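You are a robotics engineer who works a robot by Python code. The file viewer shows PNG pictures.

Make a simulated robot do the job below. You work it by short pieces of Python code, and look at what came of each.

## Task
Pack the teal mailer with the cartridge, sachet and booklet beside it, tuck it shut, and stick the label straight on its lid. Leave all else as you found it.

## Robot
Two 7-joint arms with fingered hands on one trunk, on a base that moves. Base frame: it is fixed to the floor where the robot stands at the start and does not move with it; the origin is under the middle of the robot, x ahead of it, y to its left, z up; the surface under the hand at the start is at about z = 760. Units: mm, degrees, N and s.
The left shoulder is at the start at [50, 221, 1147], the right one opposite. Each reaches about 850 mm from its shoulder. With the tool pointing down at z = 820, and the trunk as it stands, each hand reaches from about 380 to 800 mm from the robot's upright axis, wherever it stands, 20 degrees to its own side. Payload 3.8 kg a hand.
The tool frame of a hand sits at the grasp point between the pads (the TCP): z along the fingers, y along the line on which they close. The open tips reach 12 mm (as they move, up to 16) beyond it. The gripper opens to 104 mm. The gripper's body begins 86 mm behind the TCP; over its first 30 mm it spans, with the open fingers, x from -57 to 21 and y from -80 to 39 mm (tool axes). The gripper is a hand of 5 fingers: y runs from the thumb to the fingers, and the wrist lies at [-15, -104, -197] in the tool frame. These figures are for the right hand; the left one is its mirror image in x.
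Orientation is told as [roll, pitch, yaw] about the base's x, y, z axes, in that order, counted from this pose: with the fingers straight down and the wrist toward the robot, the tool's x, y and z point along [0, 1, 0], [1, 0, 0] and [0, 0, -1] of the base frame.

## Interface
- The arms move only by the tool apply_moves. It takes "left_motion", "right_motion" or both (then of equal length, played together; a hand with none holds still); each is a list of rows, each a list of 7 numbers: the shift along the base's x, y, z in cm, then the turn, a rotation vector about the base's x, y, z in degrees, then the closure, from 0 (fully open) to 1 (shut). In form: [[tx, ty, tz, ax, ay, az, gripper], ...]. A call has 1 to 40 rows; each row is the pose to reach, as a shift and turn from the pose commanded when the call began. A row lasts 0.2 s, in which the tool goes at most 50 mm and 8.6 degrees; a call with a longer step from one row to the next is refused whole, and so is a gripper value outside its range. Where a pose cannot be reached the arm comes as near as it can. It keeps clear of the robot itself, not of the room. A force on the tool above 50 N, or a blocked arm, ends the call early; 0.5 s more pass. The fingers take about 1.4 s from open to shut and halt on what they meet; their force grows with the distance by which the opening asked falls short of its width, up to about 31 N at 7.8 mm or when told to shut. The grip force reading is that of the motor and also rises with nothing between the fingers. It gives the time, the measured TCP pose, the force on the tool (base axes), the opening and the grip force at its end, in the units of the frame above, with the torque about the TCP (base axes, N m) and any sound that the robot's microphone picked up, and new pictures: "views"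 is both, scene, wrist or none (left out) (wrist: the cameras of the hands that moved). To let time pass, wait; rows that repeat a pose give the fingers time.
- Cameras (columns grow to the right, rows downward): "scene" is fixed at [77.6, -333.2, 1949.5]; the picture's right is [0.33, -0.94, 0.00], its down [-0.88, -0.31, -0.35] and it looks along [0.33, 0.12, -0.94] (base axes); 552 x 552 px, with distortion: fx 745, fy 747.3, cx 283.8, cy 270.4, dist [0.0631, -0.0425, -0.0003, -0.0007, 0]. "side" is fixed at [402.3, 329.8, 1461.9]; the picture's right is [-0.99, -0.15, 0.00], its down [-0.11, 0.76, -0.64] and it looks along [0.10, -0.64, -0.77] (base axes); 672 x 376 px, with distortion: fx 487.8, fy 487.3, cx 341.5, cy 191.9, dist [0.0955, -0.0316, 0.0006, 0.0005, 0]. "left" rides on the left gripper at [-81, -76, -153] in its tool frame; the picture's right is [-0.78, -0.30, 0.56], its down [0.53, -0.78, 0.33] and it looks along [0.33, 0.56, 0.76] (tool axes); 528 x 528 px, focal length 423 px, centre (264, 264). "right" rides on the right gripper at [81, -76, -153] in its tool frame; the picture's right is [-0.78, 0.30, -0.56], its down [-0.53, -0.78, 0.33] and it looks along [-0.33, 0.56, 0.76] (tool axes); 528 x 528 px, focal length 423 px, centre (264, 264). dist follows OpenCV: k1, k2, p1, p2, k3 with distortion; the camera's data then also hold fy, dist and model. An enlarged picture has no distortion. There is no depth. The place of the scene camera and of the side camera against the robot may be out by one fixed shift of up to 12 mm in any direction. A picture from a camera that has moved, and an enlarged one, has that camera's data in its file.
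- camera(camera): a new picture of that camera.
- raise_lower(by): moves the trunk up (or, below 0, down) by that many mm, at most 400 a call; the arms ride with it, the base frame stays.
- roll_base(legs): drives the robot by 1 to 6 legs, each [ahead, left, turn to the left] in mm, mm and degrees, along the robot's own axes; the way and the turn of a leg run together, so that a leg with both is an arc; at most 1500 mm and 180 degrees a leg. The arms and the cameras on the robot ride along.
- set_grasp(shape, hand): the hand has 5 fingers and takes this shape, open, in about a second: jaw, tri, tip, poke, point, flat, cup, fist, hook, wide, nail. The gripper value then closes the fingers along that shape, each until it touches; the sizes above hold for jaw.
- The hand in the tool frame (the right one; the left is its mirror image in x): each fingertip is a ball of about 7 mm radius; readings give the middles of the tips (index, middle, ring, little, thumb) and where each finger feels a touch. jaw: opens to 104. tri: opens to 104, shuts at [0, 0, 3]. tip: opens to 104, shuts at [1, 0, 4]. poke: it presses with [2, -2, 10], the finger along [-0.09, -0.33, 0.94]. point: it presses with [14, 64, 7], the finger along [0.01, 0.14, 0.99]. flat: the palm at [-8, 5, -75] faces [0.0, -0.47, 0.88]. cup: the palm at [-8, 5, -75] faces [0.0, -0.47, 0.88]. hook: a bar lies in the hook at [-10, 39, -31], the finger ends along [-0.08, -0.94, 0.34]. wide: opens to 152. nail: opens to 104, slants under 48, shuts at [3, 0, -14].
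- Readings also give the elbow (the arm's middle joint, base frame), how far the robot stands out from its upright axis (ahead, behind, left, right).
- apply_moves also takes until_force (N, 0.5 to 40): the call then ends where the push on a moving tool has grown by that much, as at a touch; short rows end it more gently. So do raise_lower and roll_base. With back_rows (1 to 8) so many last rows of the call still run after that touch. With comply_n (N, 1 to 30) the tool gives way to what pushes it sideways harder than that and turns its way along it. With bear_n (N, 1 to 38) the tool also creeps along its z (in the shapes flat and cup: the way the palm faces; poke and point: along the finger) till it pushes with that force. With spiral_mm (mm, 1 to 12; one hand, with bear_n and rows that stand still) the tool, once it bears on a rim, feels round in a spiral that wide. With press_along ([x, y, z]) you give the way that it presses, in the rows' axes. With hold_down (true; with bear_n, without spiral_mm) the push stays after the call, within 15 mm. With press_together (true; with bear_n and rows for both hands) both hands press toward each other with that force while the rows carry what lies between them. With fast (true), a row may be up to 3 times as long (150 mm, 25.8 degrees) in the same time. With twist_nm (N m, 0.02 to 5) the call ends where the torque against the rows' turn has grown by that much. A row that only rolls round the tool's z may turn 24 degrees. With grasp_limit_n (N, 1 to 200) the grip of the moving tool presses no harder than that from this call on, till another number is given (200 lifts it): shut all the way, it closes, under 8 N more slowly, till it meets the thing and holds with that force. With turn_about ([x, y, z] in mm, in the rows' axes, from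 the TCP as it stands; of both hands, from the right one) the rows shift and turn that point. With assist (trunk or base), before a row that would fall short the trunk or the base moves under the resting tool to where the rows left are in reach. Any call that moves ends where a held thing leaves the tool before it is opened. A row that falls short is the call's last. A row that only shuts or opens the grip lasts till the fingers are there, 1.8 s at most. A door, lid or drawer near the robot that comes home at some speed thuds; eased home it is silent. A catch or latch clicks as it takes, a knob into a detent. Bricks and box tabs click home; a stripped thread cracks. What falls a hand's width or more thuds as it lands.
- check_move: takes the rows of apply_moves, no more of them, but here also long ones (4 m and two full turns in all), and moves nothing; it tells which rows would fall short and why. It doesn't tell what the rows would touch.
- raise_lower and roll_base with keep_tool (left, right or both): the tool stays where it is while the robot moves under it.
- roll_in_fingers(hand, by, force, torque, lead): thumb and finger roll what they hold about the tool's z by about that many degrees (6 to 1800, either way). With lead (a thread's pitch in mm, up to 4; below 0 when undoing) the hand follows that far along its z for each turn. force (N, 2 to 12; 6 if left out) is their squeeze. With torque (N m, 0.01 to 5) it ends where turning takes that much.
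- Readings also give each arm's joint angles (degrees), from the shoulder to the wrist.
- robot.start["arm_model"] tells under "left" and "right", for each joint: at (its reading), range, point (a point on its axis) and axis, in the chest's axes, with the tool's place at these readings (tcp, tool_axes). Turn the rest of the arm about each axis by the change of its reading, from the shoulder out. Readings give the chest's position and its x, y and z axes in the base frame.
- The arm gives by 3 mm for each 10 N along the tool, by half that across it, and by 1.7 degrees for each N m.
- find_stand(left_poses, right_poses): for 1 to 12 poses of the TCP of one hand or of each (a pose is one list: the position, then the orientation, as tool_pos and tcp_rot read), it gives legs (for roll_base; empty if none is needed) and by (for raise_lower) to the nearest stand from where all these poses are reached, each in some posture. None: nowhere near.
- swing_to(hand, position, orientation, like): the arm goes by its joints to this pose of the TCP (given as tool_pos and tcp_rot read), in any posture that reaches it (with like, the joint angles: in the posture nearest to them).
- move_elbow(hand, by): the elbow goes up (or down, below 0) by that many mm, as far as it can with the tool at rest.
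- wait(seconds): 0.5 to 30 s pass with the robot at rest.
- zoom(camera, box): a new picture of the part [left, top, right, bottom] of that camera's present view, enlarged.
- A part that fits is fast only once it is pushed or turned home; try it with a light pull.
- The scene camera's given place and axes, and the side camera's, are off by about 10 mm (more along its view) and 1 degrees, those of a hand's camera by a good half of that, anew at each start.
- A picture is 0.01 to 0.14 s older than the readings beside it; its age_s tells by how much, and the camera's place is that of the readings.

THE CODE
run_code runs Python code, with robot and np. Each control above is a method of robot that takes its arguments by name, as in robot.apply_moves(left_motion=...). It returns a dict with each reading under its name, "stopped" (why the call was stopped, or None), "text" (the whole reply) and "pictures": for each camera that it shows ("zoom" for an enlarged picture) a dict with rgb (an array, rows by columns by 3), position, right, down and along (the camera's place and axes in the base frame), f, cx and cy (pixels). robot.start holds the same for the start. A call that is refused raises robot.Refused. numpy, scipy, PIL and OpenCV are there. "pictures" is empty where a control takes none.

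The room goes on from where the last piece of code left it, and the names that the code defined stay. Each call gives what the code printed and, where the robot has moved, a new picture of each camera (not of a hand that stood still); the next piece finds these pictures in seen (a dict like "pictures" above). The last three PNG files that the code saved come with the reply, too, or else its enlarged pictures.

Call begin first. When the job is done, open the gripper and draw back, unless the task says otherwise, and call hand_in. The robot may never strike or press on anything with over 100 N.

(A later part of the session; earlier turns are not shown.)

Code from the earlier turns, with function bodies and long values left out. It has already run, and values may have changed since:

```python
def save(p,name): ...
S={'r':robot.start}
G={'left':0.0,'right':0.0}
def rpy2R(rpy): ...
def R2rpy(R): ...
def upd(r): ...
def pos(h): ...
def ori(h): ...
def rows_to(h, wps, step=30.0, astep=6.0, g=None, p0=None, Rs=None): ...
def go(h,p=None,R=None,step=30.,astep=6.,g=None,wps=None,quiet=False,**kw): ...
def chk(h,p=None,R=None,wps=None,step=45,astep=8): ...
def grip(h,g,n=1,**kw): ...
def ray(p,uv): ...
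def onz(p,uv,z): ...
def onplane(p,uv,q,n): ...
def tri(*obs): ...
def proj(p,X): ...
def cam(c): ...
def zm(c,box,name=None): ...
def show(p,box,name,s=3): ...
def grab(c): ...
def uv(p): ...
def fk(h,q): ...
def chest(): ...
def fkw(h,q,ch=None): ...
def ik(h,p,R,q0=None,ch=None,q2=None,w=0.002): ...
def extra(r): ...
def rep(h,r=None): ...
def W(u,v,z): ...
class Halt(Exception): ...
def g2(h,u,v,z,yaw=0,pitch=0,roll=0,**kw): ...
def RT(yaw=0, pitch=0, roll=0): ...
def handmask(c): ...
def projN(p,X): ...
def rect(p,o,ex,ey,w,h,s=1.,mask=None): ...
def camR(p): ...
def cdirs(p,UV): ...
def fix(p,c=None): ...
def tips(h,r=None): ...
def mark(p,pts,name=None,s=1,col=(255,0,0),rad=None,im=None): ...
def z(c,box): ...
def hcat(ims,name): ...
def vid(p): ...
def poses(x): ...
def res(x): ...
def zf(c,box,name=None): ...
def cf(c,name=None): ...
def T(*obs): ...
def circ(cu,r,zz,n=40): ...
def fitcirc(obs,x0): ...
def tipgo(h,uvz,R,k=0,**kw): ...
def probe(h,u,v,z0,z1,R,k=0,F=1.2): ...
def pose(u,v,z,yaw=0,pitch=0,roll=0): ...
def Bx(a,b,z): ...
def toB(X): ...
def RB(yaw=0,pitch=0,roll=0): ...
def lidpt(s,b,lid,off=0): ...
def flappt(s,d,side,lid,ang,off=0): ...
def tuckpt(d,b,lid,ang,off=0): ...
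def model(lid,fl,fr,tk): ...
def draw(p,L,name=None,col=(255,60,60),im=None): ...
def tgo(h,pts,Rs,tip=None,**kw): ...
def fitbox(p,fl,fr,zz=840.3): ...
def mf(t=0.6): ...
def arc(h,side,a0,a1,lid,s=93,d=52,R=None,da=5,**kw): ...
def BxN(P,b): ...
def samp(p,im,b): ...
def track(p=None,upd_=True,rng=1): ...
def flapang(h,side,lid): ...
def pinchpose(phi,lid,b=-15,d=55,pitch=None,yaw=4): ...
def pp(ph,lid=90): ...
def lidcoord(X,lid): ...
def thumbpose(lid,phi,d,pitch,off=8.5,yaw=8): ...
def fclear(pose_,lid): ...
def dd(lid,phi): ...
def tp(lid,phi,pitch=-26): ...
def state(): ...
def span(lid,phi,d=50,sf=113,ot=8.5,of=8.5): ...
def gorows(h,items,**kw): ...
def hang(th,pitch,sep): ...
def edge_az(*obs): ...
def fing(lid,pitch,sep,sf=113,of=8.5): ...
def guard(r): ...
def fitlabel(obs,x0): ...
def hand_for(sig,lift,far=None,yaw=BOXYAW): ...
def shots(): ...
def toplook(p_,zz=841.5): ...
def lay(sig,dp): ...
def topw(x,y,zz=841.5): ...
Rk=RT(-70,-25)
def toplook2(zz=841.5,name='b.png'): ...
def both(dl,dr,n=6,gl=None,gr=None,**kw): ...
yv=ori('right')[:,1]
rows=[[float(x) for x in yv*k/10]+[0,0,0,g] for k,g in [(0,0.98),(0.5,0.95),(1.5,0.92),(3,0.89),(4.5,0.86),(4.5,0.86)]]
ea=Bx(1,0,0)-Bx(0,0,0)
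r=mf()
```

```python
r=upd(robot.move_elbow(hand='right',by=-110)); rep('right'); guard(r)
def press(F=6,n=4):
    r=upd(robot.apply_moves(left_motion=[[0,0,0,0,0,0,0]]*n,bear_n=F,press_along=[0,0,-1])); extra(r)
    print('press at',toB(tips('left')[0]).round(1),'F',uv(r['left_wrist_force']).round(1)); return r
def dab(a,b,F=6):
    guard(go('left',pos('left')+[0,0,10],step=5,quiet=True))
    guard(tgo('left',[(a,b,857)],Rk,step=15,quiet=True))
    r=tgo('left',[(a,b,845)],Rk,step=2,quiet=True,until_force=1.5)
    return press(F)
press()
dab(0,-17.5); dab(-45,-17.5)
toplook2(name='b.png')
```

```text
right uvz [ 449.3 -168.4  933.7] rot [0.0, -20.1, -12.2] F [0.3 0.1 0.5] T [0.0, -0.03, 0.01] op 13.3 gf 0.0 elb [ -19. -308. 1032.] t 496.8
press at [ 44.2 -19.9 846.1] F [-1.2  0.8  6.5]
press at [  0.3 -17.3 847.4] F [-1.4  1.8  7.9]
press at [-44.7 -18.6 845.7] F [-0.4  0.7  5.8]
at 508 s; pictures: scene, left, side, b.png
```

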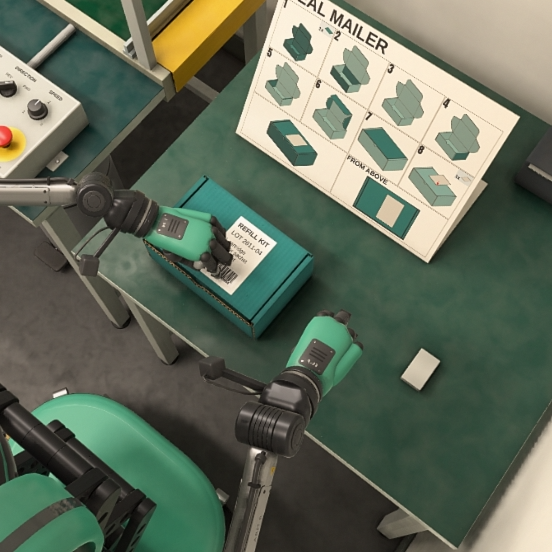

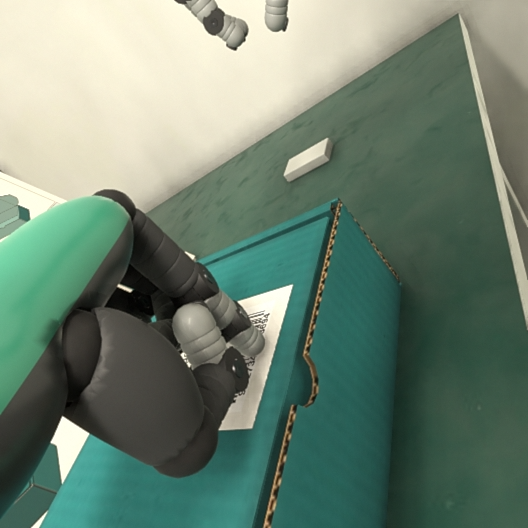

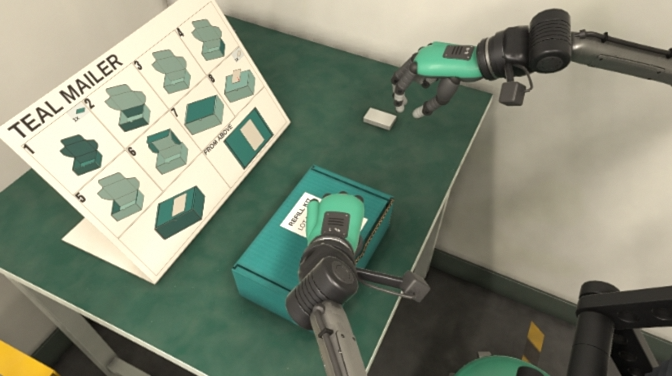

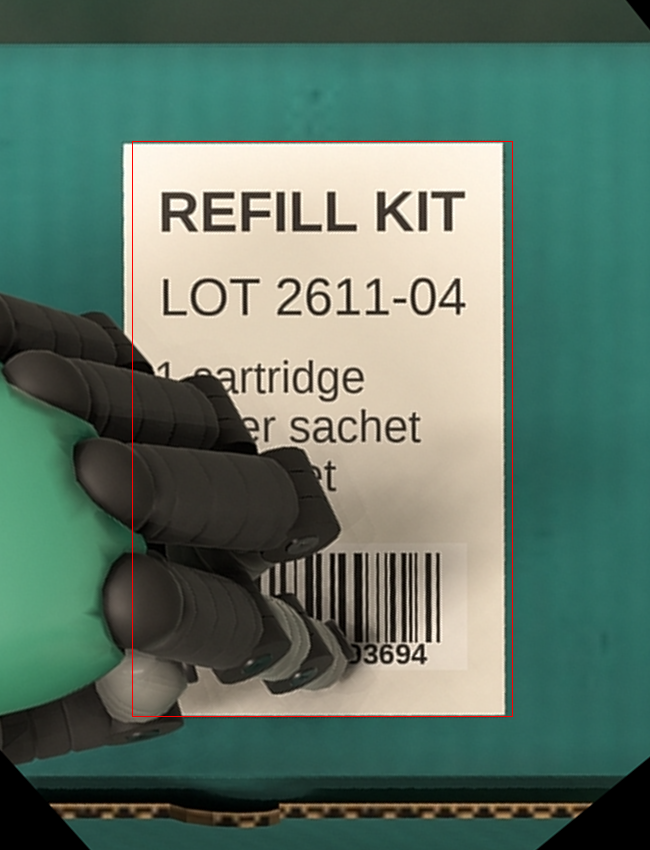

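```python
for a,b in [(-49,-46),(-24,-46),(0,-46),(24,-46),(48,-46),(22,-17.5),(48,11),(24,11),(0,11),(-24,11),(-49,11),(-22,-17.5)]:
    dab(a,b)
guard(go('left',pos('left')+[0,0,20],step=7))
toplook2(name='b.png')
```

```text
press at [-48.4 -48.7 845.4] F [-1.7  1.7  7. ]
press at [-26.2 -43.  844.6] F [ 0.2 -0.4  4.7]
press at [  0.9 -46.8 847.2] F [-0.5  0.   6. ]
press at [ 26.8 -48.7 845.4] F [-0.1  0.5  4.5]
press at [ 49.2 -45.  846.4] F [-1.3  1.3  5.1]
press at [ 20.9 -16.9 846. ] F [-1.7  1.8  6.2]
press at [ 45.8  12.3 846.2] F [-1.9  1.   6.4]
press at [ 24.2  12.2 846.1] F [-1.2  0.8  5.9]
press at [ -1.7  10.6 845. ] F [ 0.2 -0.   5.8]
press at [-21.5   9.6 845.9] F [-1.8  1.2  7.5]
press at [-48.8  11.2 845.6] F [-0.7  1.   6.4]
press at [-21.9 -17.6 846.8] F [-1.8  1.3  6.5]
left uvz [478.4  42.6 864.4] rot [0.0, -25.0, -87.6] F [-0.1 -0.1 -0.5] T [0.02, -0.01, 0.02] op 0.0 gf 0.0 elb [ 176.  420. 1046.] t 569.1
at 569 s; pictures: scene, left, side, b.png
```

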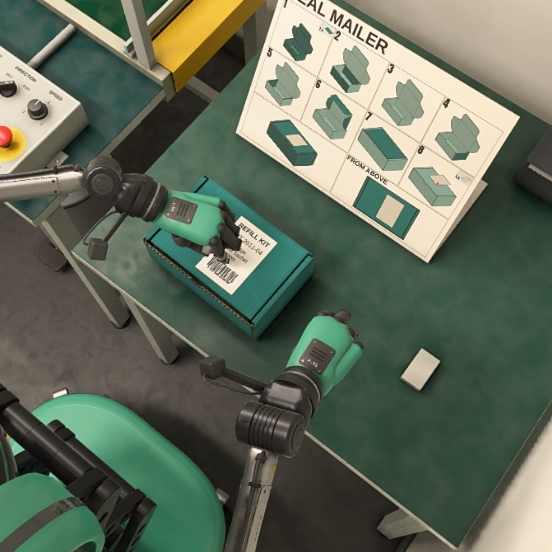

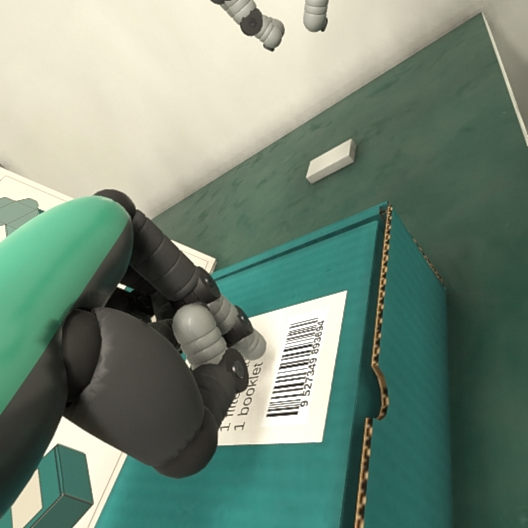

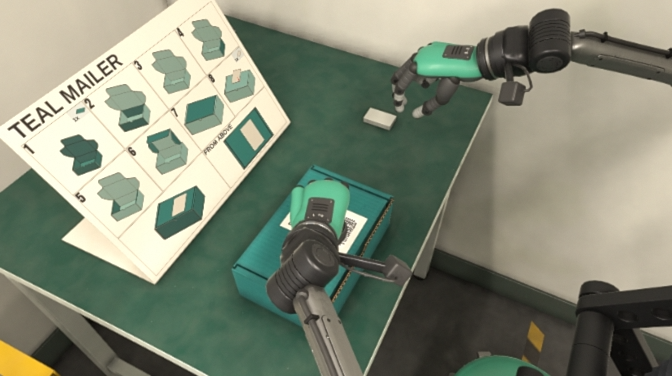

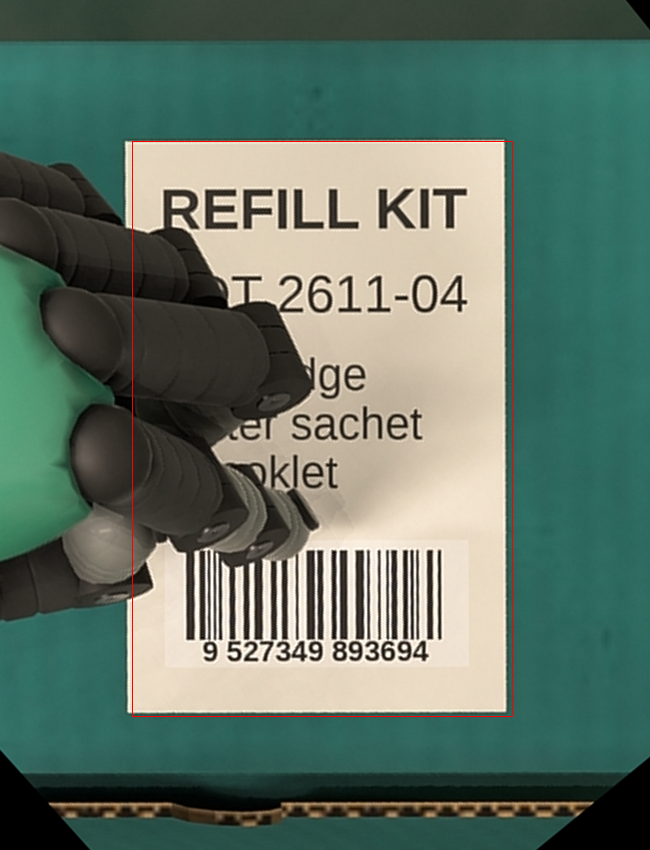

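```python
r=upd(robot.set_grasp(shape='tri',hand='right')); G['right']=0.0
r=grip('right',0.0)
r=upd(robot.set_grasp(shape='poke',hand='right')); r=upd(robot.wait(seconds=.5)); print(r['right_fingertips'])
Rm=RT(15,-25)
guard(tgo('right',[(-20,-150,900),(-10,-113,868)],Rm,step=12))
r=tgo('right',[(-10,-113,843)],Rm,step=2,until_force=2); print(toB(tips('right')[0]))
r=upd(robot.apply_moves(right_motion=[[0,0,0,0,0,0,0]]*4,bear_n=9,press_along=[0,0,-1],hold_down=True)); rep('right'); guard(r); print(toB(tips('right')[0]))
dab(0,-17.5,F=9)
def rub(path,F=9):
    t=np.array(S['r']['left_fingertips'][0]); z0=pos('left')[2]
    wps=[]
    for a,b in path:
        P=Bx(a,b,0)-Rk@t; P[2]=z0; wps.append((P,Rk))
    r=go('left',wps=wps,step=7,bear_n=F,press_along=[0,0,-1]); print(toB(tips('left')[0]).round(1)); return guard(r)
rub([(48,-17.5),(-48,-17.5)])
toplook2(name='b.png')
```

```text
right uvz [ 449.2 -168.2  932.4] rot [0.0, -20.1, -12.2] F [0.1 0.7 0.4] T [0.01, 0.0, 0.02] op 98.0 gf 0.1 elb [ -19. -308. 1032.] t 570.4
[[2.1, 0.3, 3.0], [-9.6, -3.8, -47.5], [-25.0, -7.2, -54.4], [-36.6, -9.0, -61.8], [6.6, -3.5, -41.1]]
right uvz [484.5 -58.4 870.6] rot [-0.1, -24.9, -2.5] F [ 0.1 -0.6 -0.1] T [-0.04, -0.01, -0.04] op 0.1 gf 0.0 elb [  16. -248.  994.] t 575.5
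right uvz [487.4 -58.4 850.5] rot [0.0, -24.9, -2.5] F [-0.3 -0.2  0.7] T [-0.03, -0.04, 0.0] op 0.1 gf 0.0 elb [  16. -245.  991.] t 578.6
  >> stopped in row 13 (right hand): the force on the tool changed by as much as was asked; the commanded pose now lies on the row's line, as far along as the tool got
[  -7.96 -113.92  847.77]
right uvz [487.6 -57.2 848.1] rot [0.0, -25.4, -2.6] F [ 0.1 -0.8  7.4] T [0.03, -0.03, 0.02] op 0.1 gf 0.1 elb [  13. -245.  993.] t 579.5
[  -7.7  -112.77  845.39]
press at [  1.  -15.8 844. ] F [0.1 0.6 7.4]
left uvz [456.3  42.5 846.8] rot [0.7, -24.7, -87.8] F [2.7 1.  7.7] T [-0.05, 0.0, 0.02] op 0.0 gf 0.2 elb [ 155.  417. 1033.] t 590.5
[-43.9 -19.4 844.2]
at 591 s; pictures: scene, right, left, side, b.png
```

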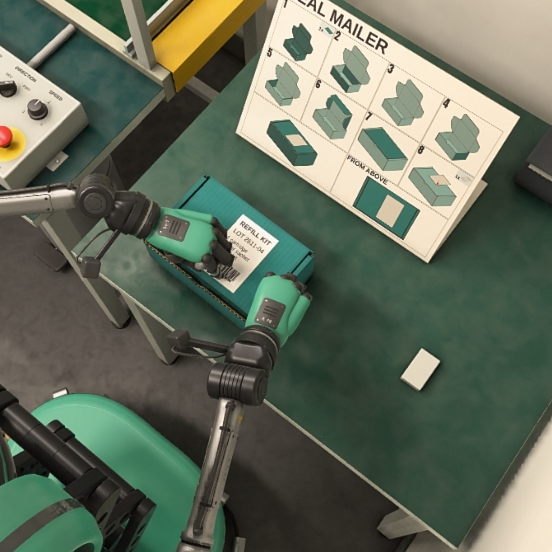

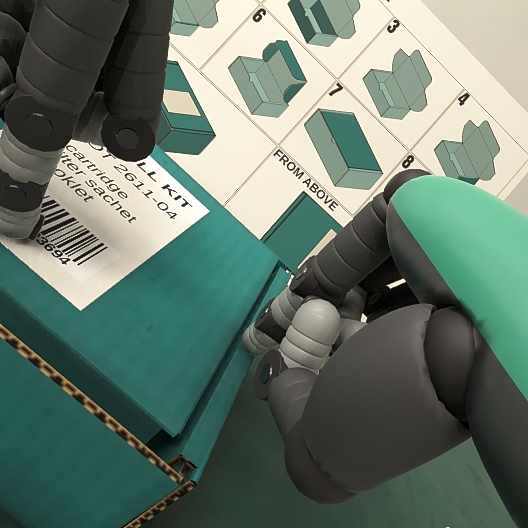

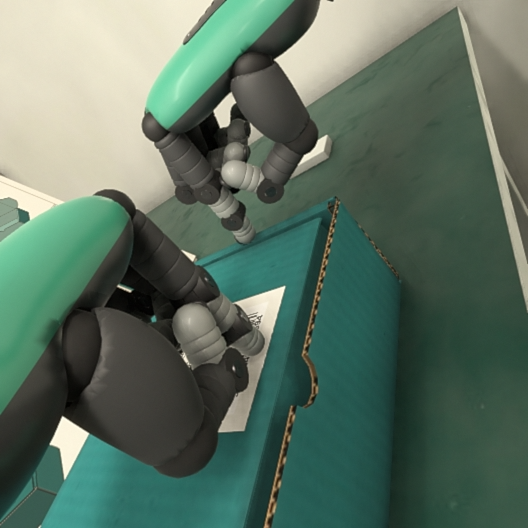

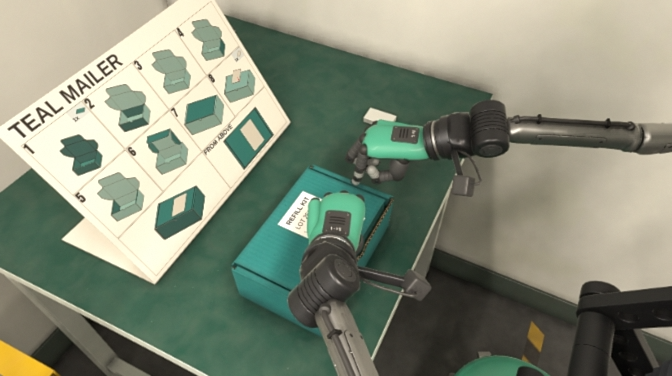

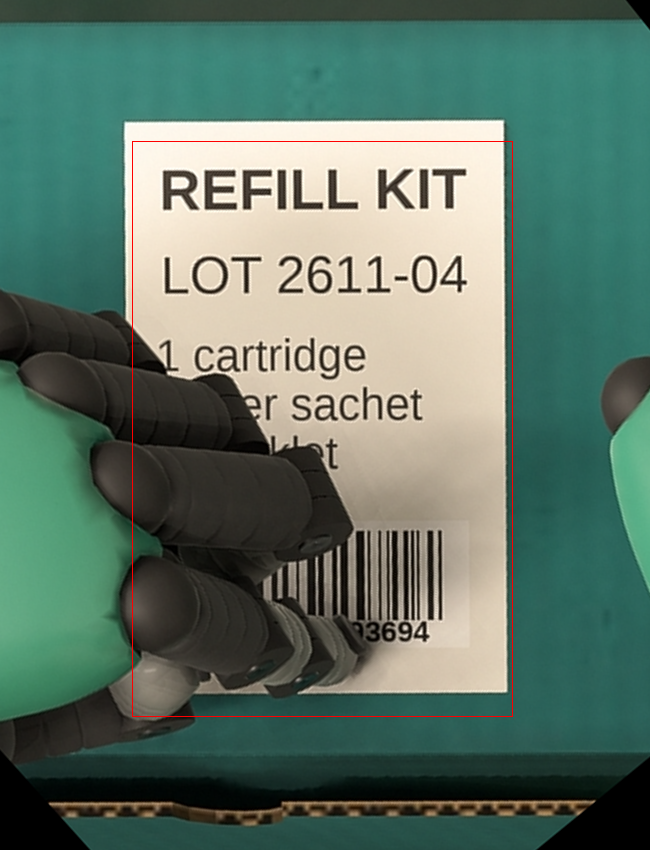

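```python
guard(go('left',pos('left')+[0,0,25],step=7))
guard(go('left',pos('left')+W(40,150,40),step=20))
sc_=zf('scene',[125,160,325,360]); toplook(sc_).save('a.png')
zf('side',[220,225,340,345],'b.png'); zf('right',[100,200,400,500],'c.png')
```

```text
left uvz [453.2  41.8 866.3] rot [0.6, -24.3, -88.0] F [-0.5 -0.7 -0.2] T [0.0, -0.05, 0.02] op 0.0 gf 0.1 elb [ 161.  428. 1044.] t 591.8
left uvz [492.7 191.7 905.7] rot [0.5, -24.3, -87.9] F [ 0.2 -1.   0.2] T [0.01, 0.03, -0.02] op 0.0 gf 0.1 elb [ 141.  488. 1074.] t 594.2
at 594 s; pictures: scene, left, side, a.png, b.png, c.png
```

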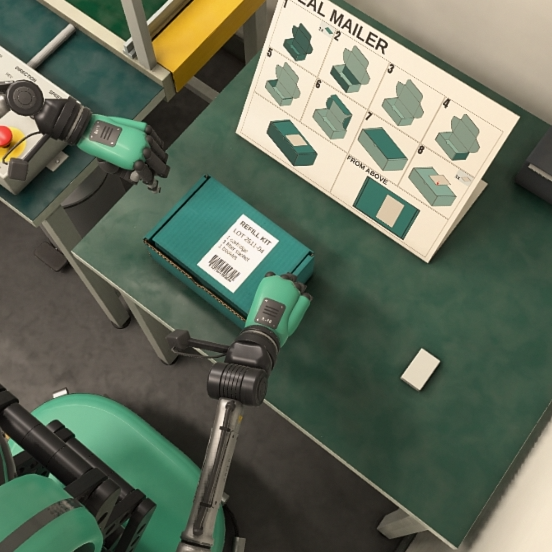

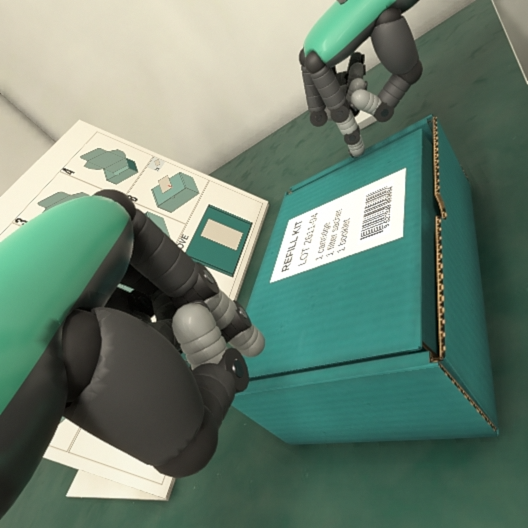

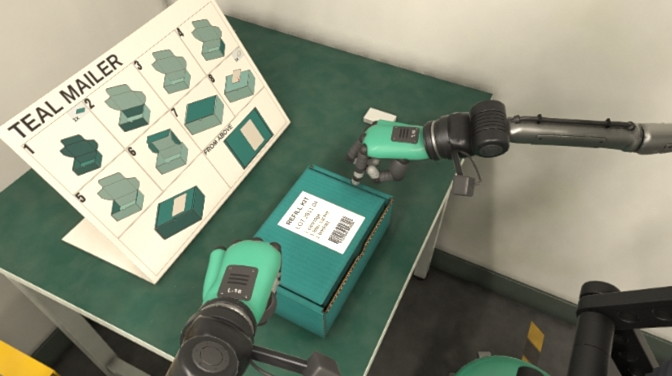

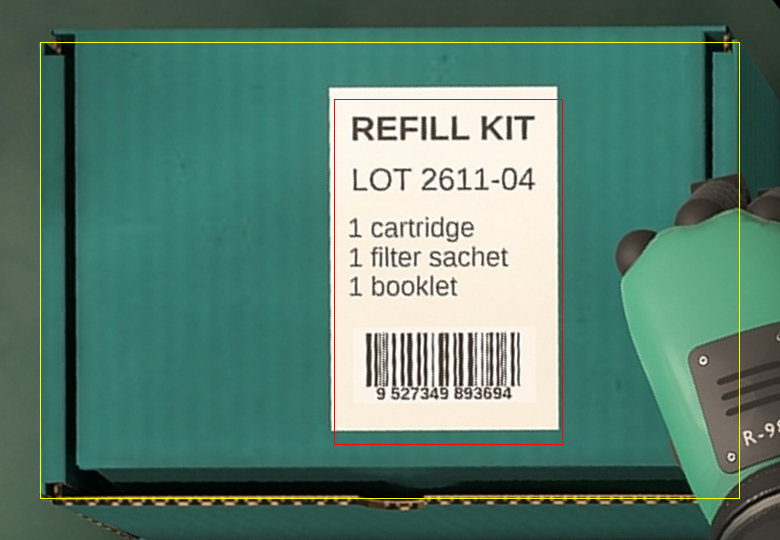

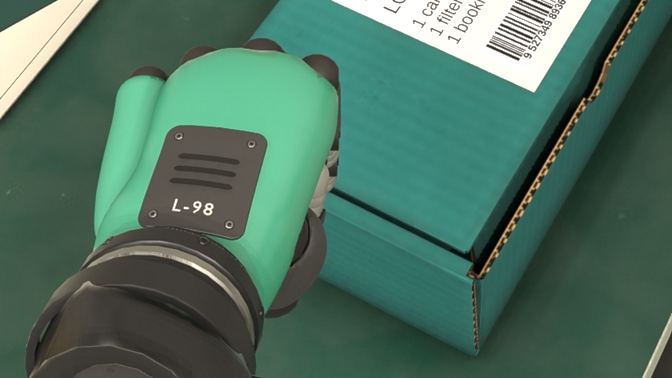

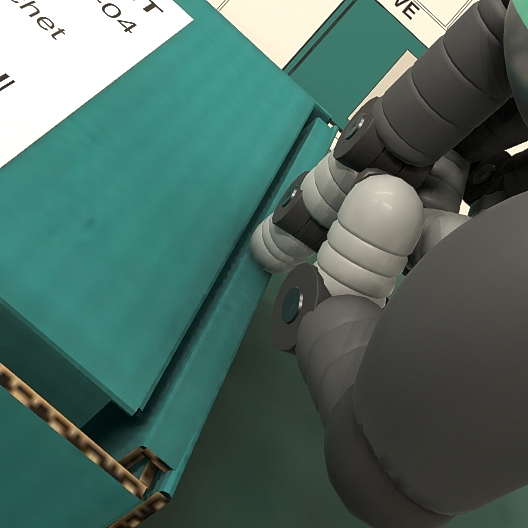

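```python
print(pos('left'),pos('right'))
print(tips('left'));print(tips('right'))
toplook(zf('scene',[125,160,325,360])).save('a.png')
```

```text
[527.6  33.8 905.7] [ 446.5 -201.   847. ]
[[525.93  31.15 903.12]
 [534.92  57.61 946.62]
 [550.84  63.66 953.63]
 [562.63  68.21 958.36]
 [520.64  52.86 942.13]]
[[ 450.89 -198.89  844.73]
 [ 422.22 -209.55  888.24]
 [ 415.52 -224.67  893.  ]
 [ 410.21 -236.05  898.91]
 [ 425.95 -193.5   882.59]]
at 594 s; pictures: a.png
```

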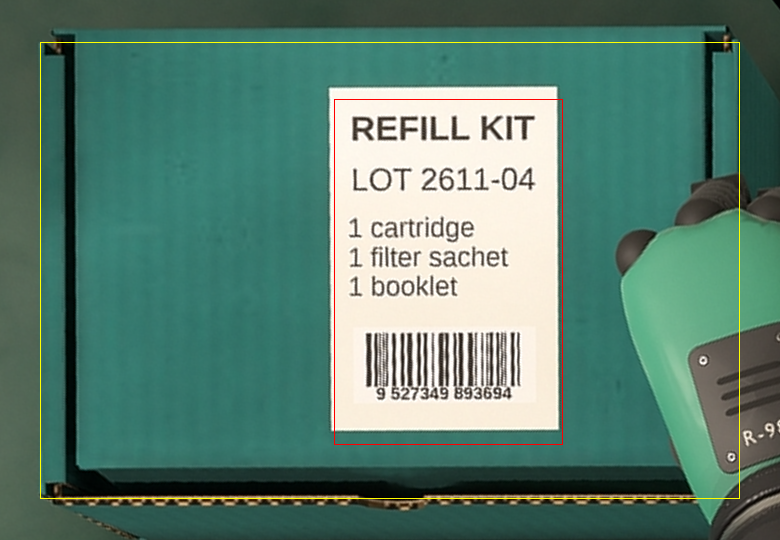

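```python
p=cf('scene','a.png'); p=cf('side','b.png'); p=cf('left','c.png')
print(toB(tips('left')[0]), toB(tips('right')[0]))
print(Rk, uv(pos('left')))
```

```text
[-12.52 131.02 903.12] [  -6.46 -110.87  844.73]
[[ 1.    0.04  0.02]
 [ 0.04 -0.91 -0.42]
 [-0.    0.42 -0.91]] [492.68 191.75 905.7 ]
at 594 s; pictures: a.png, b.png, c.png
```

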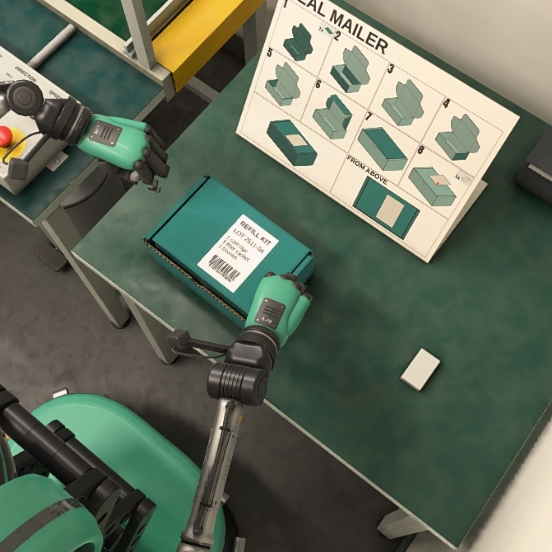

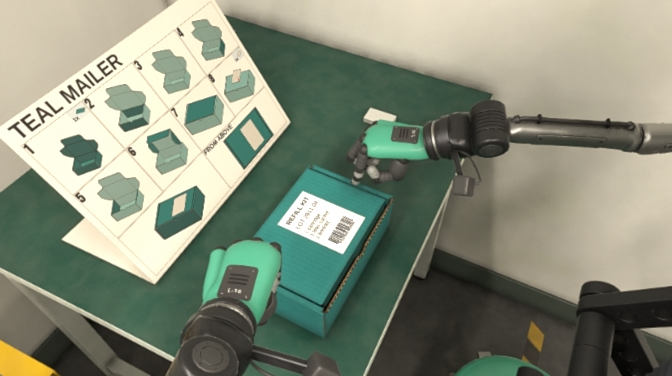

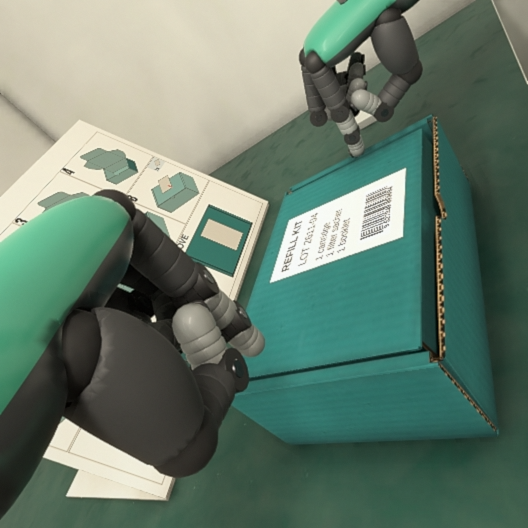

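```python
r=guard(tgo('left',[(40,60,895),(97,5,885)],Rk,step=20))
r=guard(tgo('left',[(97,5,860)],Rk,step=8,until_force=3))
r=guard(tgo('left',[(97,5,833)],Rk,step=4,until_force=2))
print(toB(tips('left')[0]))
mf()
zf('side',[200,130,420,350],'a.png')
```

```text
left uvz [598.2  61.4 885.9] rot [-0.1, -25.0, -87.5] F [-0.1  0.8  0.2] T [-0.02, -0.01, 0.03] op 0.0 gf 0.0 elb [ 247.  342. 1084.] t 596.5
left uvz [598.8  63.3 864.2] rot [0.0, -25.0, -87.5] F [-0.1 -0.6 -0.6] T [0.01, -0.02, -0.01] op 0.0 gf 0.2 elb [ 247.  330. 1085.] t 597.8
left uvz [596.5  62.7 836. ] rot [0.0, -25.0, -87.5] F [-0.2  0.4  0.4] T [0.0, 0.02, 0.0] op 0.0 gf 0.1 elb [ 253.  306. 1084.] t 599.9
[ 95.49   5.43 833.47]
  meanF L [ 0.23 -0.1  -0.08] [0.0, -0.01, 0.0] R [-0.61 -0.19  8.87] [0.0, -0.03, -0.02]
at 600 s; pictures: scene, left, side, a.png
```

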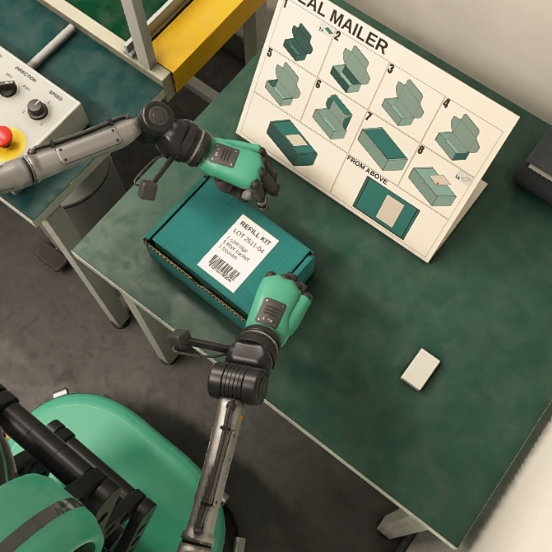

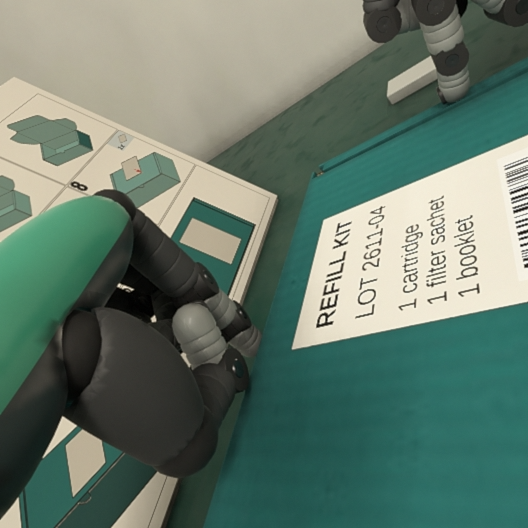

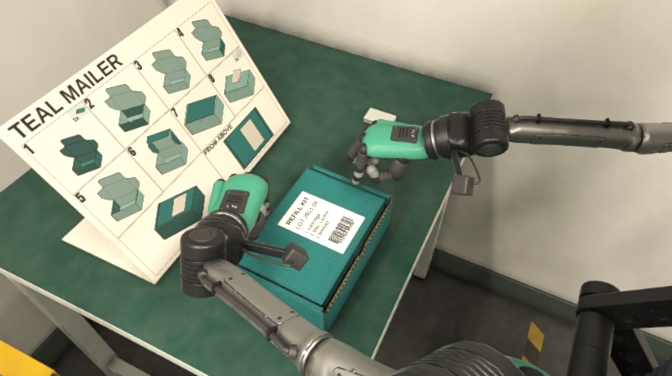

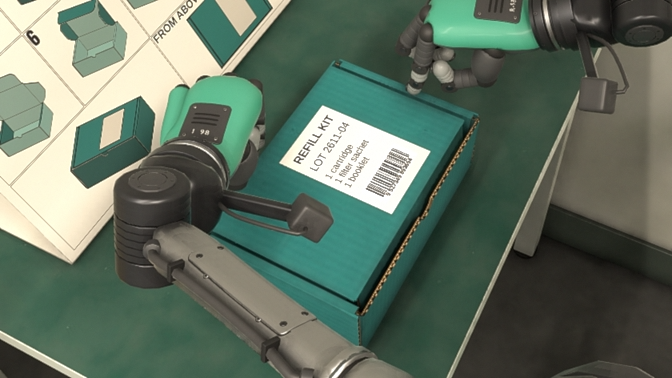

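```python
for a in [90,87.5,85.5]:
    r=tgo('left',[(a,5,833.5)],Rk,step=1.5,until_force=3,quiet=True)
    print(r.get('stopped'),toB(tips('left')[0]).round(1)); r=mf(0.5)
    if abs(uv(r['left_mean force'])[0])>2.5: break
toplook(zf('scene',[125,160,325,360])).save('a.png')
```

```text
None [ 91.3   3.4 834.2]
  meanF L [0.37 0.13 0.25] [0.02, -0.03, -0.03] R [-1.82 -0.35  8.88] [0.0, -0.03, 0.0]
stopped in row 3 (left hand): the force on the tool changed by as much as was asked; the commanded pose now lies on the row's line, as far along as the tool got [ 87.5   4.4 834.7]
  meanF L [ 3.57 -0.81  0.3 ] [-0.01, -0.03, 0.02] R [-2.41 -0.08  8.96] [0.03, -0.04, 0.02]
at 604 s; pictures: scene, left, side, a.png
```

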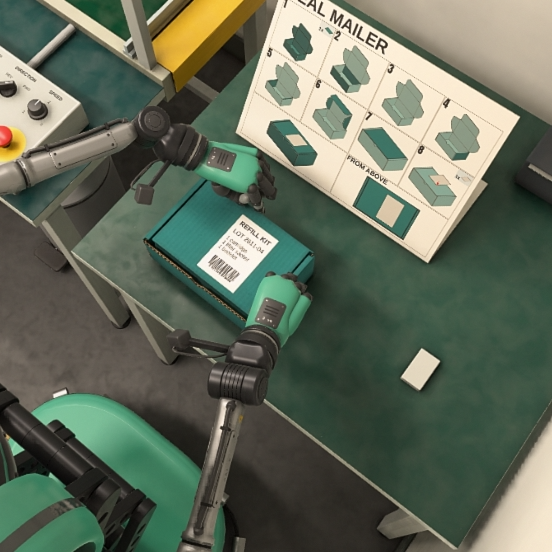

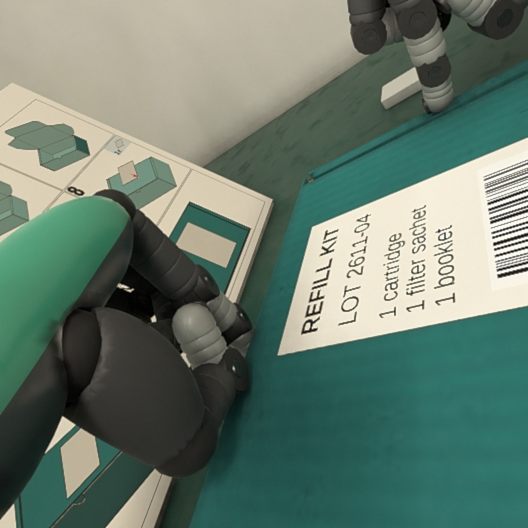

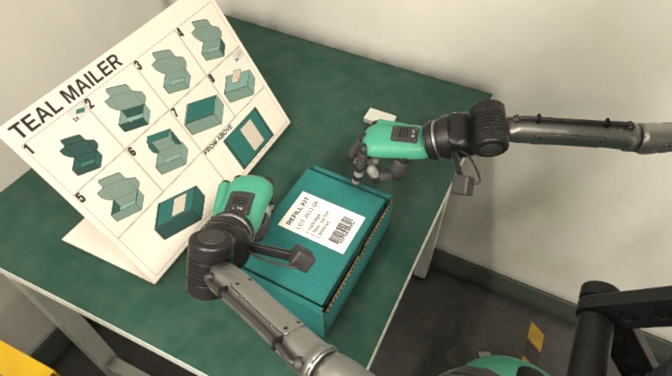

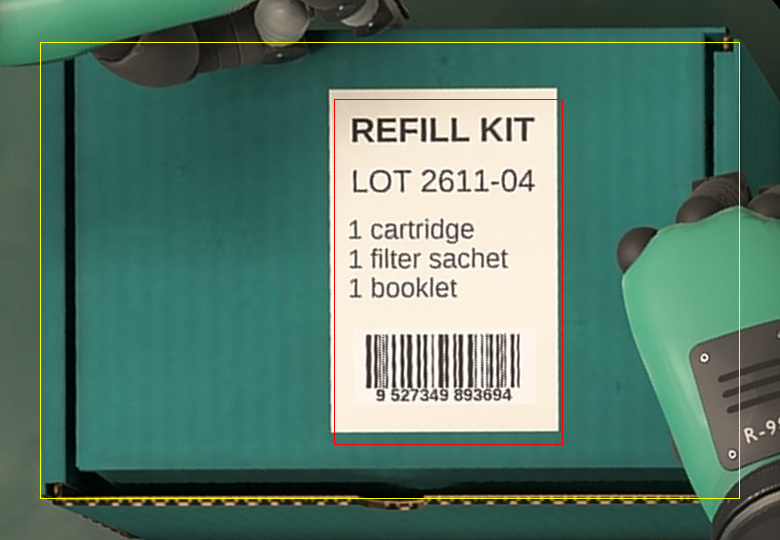

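```python
da=Bx(1,0,0)-Bx(0,0,0)
for i in range(3):
    r=upd(robot.apply_moves(left_motion=[list(-da*0.05)+[0,0,0,0],list(-da*0.1)+[0,0,0,0]]))
    print(r.get('stopped'),toB(tips('left')[0]).round(1)); r=mf(0.5)
    if abs(uv(r['left_mean force'])[0])>6.5: break
toplook(zf('scene',[125,160,325,360])).save('a.png')
```

```text
None [ 87.1   6.7 834.1]
  meanF L [ 3.3  -0.06  0.48] [0.0, 0.01, -0.02] R [-2.18 -0.7   8.47] [0.06, -0.02, 0.03]
None [ 87.3   5.9 834.6]
  meanF L [2.87 0.38 1.07] [0.05, 0.04, 0.0] R [-1.53 -0.34  8.75] [0.04, -0.09, -0.02]
None [ 85.1   5.1 834.3]
  meanF L [ 3.44 -0.99  1.85] [0.02, 0.04, 0.01] R [-1.78 -0.33  8.79] [0.03, -0.04, 0.04]
at 608 s; pictures: scene, side, a.png
```

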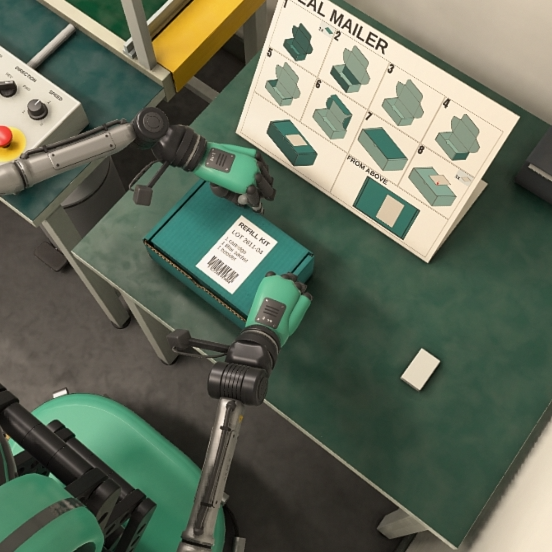

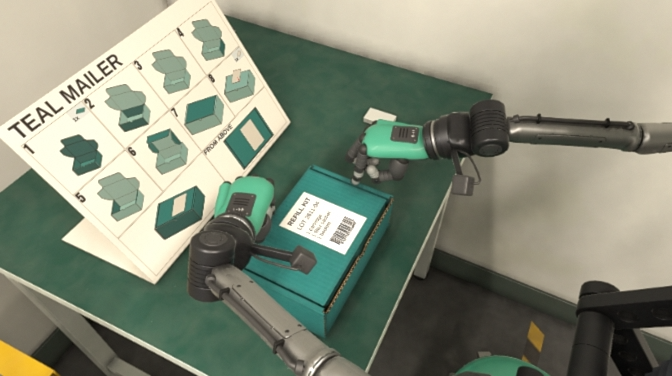

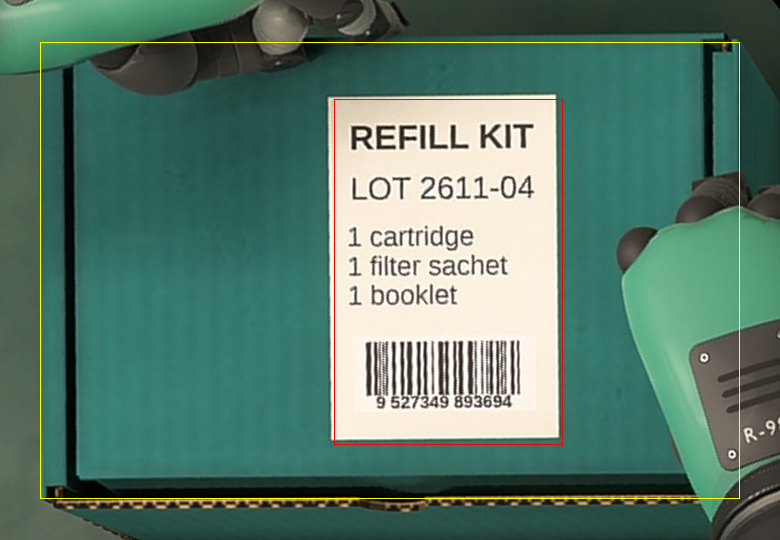

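```python
for i in range(3):
    r=upd(robot.apply_moves(left_motion=[list(-da*0.05)+[0,0,0,0],list(-da*0.1)+[0,0,0,0]]))
    print(r.get('stopped'),toB(tips('left')[0]).round(1)); r=mf(0.5)
    if abs(uv(r['left_mean force'])[0])>6.5: break
toplook(zf('scene',[125,160,325,360])).save('a.png')
```

```text
None [ 84.9   5.2 832.9]
  meanF L [3.14 0.67 1.31] [0.0, -0.01, 0.02] R [-1.55 -0.42  8.91] [0.02, -0.03, 0.01]
None [ 85.2   5.7 833.5]
  meanF L [3.96 1.31 0.35] [0.0, 0.02, 0.02] R [-0.66 -0.63  9.06] [0.01, -0.07, 0.01]
None [ 84.3   4.3 834.7]
  meanF L [3.89 0.94 0.54] [0.0, 0.03, 0.01] R [-2.09 -0.33  9.04] [0.03, -0.06, -0.03]
at 612 s; pictures: scene, side, a.png
```

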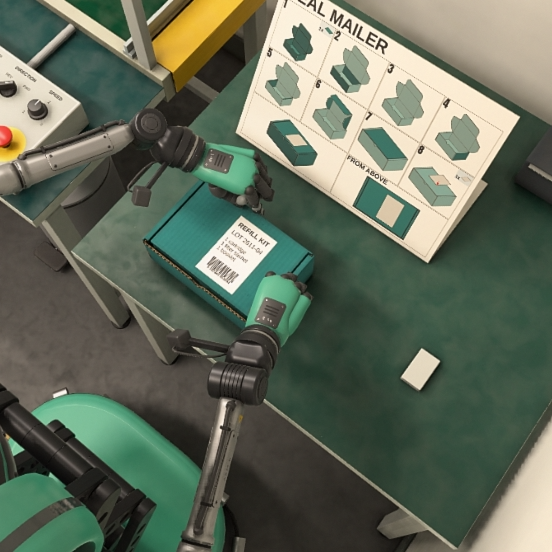

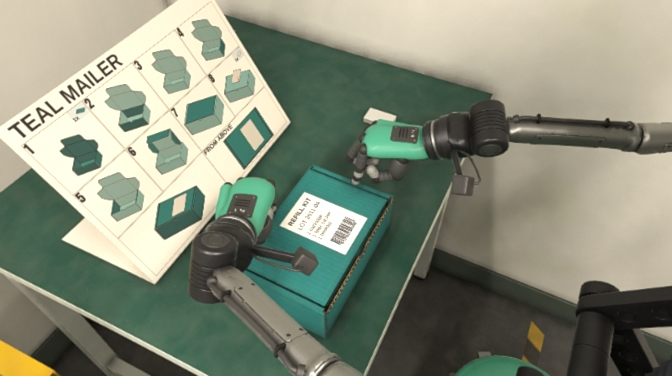

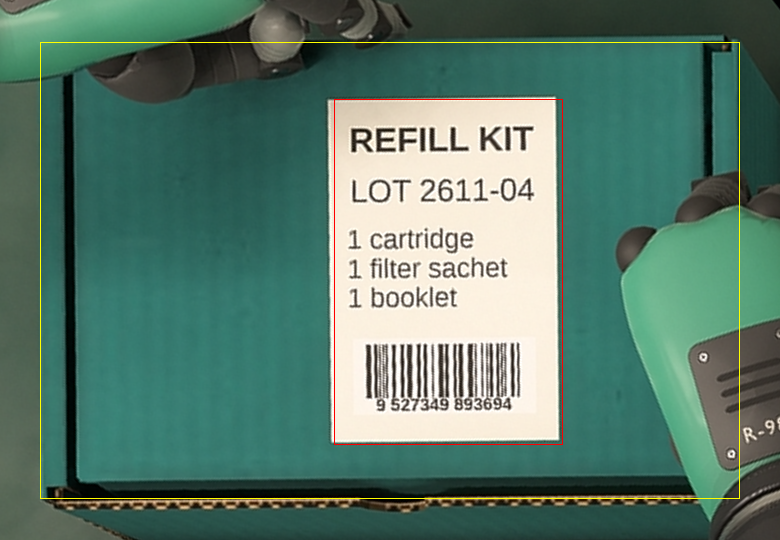

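```python
for i in range(3):
    r=upd(robot.apply_moves(left_motion=[list(-da*0.05)+[0,0,0,0],list(-da*0.1)+[0,0,0,0]]))
    print(r.get('stopped'),toB(tips('left')[0]).round(1)); r=mf(0.5)
    if abs(uv(r['left_mean force'])[0])>6.5: break
toplook(zf('scene',[125,160,325,360])).save('a.png')
```

```text
None [ 83.2   3.5 833.6]
  meanF L [4.2  1.54 1.31] [0.01, 0.04, 0.05] R [-1.85 -0.17  8.55] [0.02, -0.06, 0.02]
None [ 83.    3.4 833.6]
  meanF L [4.21 1.39 1.53] [-0.01, 0.06, 0.02] R [-2.17 -0.55  8.9 ] [0.02, -0.04, 0.0]
None [ 82.5   6.7 834.1]
  meanF L [4.47 1.17 1.67] [0.02, 0.02, 0.02] R [-2.4  -0.3   9.29] [0.01, -0.04, 0.0]
at 615 s; pictures: scene, side, a.png
```

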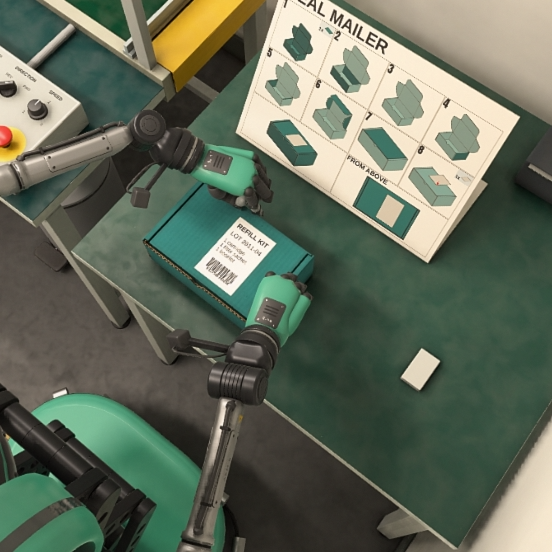

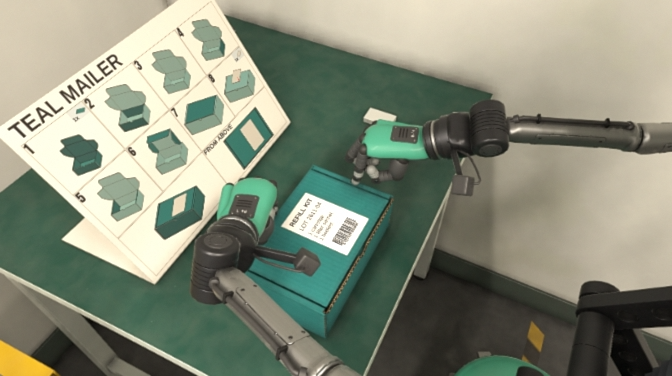

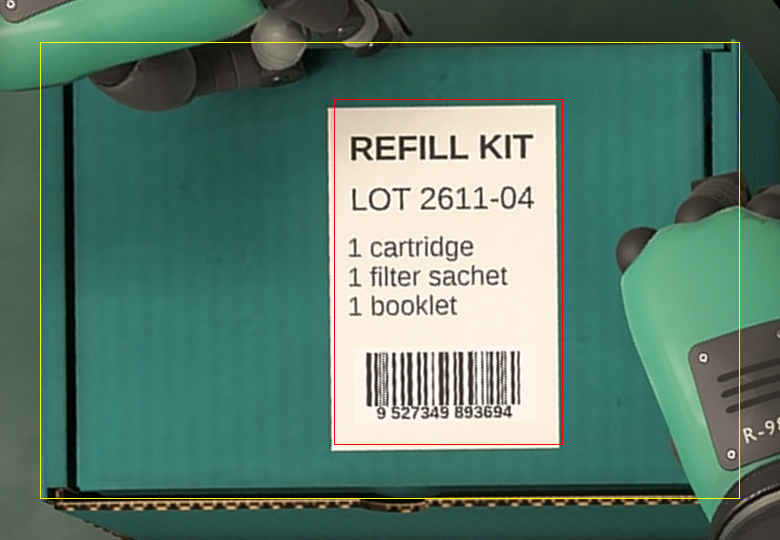

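```python
r=upd(robot.apply_moves(left_motion=[list(-da*0.05)+[0,0,0,0],list(-da*0.1)+[0,0,0,0]]))
print(toB(tips('left')[0]).round(1)); r=mf(0.5)
r=guard(tgo('left',[(95,5,836)],Rk,step=3))
r=guard(tgo('left',[(96,5,885),(50,130,905)],Rk,step=20))
mf(1)
toplook(zf('scene',[125,160,325,360])).save('a.png')
zf('side',[230,150,420,350],'b.png')
```

```text
[ 80.4   4.2 834.4]
  meanF L [4.91 1.43 1.31] [-0.02, 0.02, 0.02] R [-2.26 -0.34  9.08] [0.01, -0.03, 0.0]
left uvz [593.1  63.9 838.2] rot [-0.6, -25.2, -87.8] F [-0.6  0.2  0.1] T [-0.02, 0.0, -0.01] op 0.0 gf 0.1 elb [ 246.  312. 1083.] t 617.9
left uvz [555.6 187.2 907.9] rot [0.2, -25.1, -87.5] F [ 0.5  0.6 -0.5] T [0.0, -0.01, 0.0] op 0.0 gf 0.1 elb [ 191.  439. 1069.] t 620.5
  meanF L [-0.07 -0.35 -0.05] [0.02, 0.01, 0.01] R [-1.38 -0.14  8.33] [0.04, -0.06, 0.02]
at 621 s; pictures: scene, left, side, a.png, b.png
```

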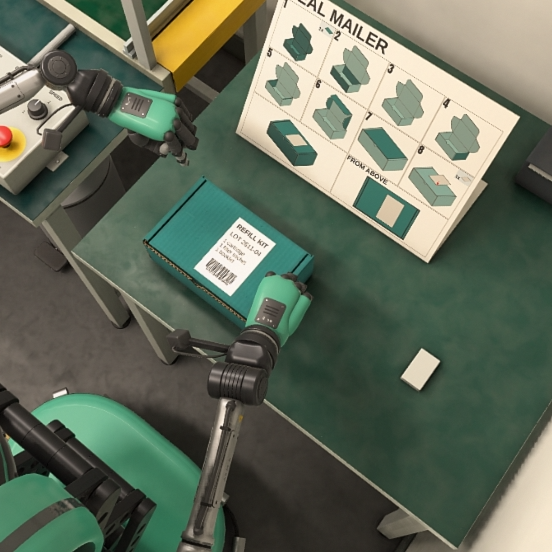

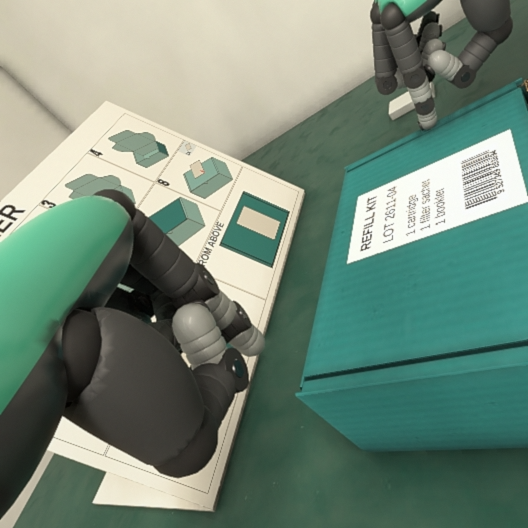

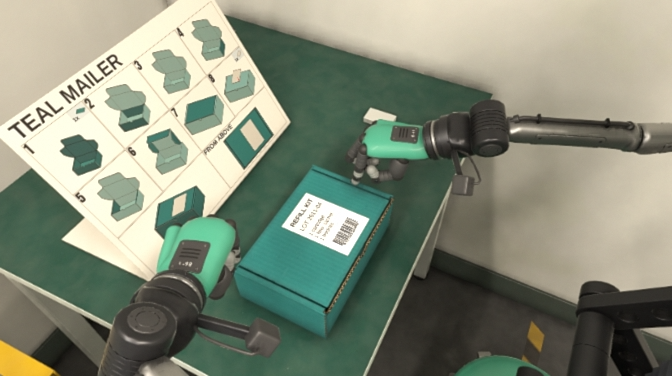

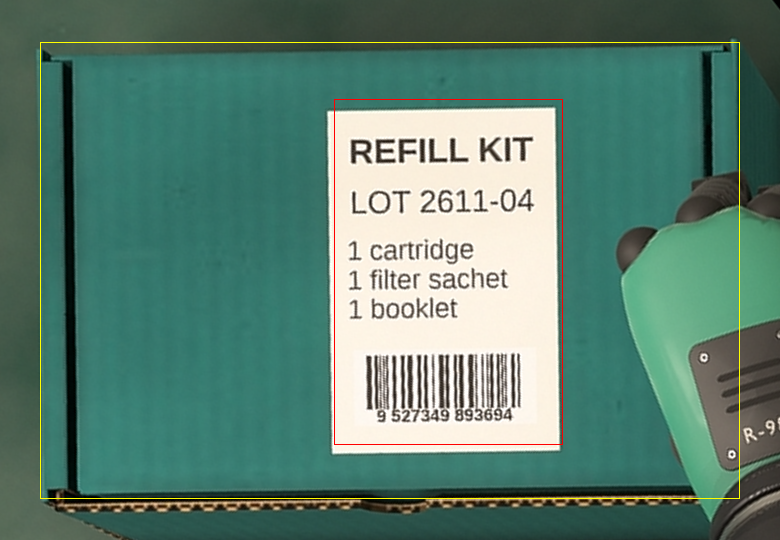

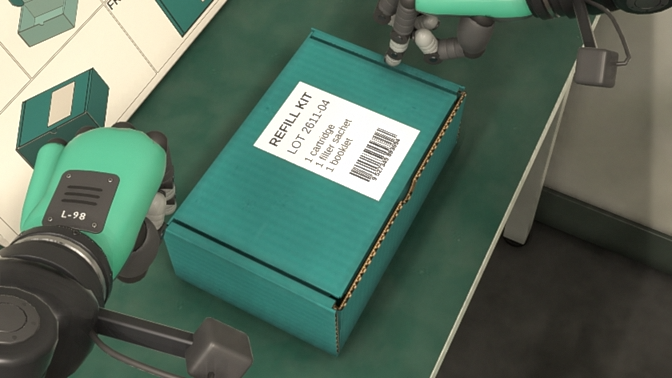

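```python
zf('side',[0,0,300,290],'a.png')
zf('scene',[240,60,440,260],'b.png')
zf('side',[290,220,400,340],'c.png')
```

```text
at 621 s; pictures: a.png, b.png, c.png
```

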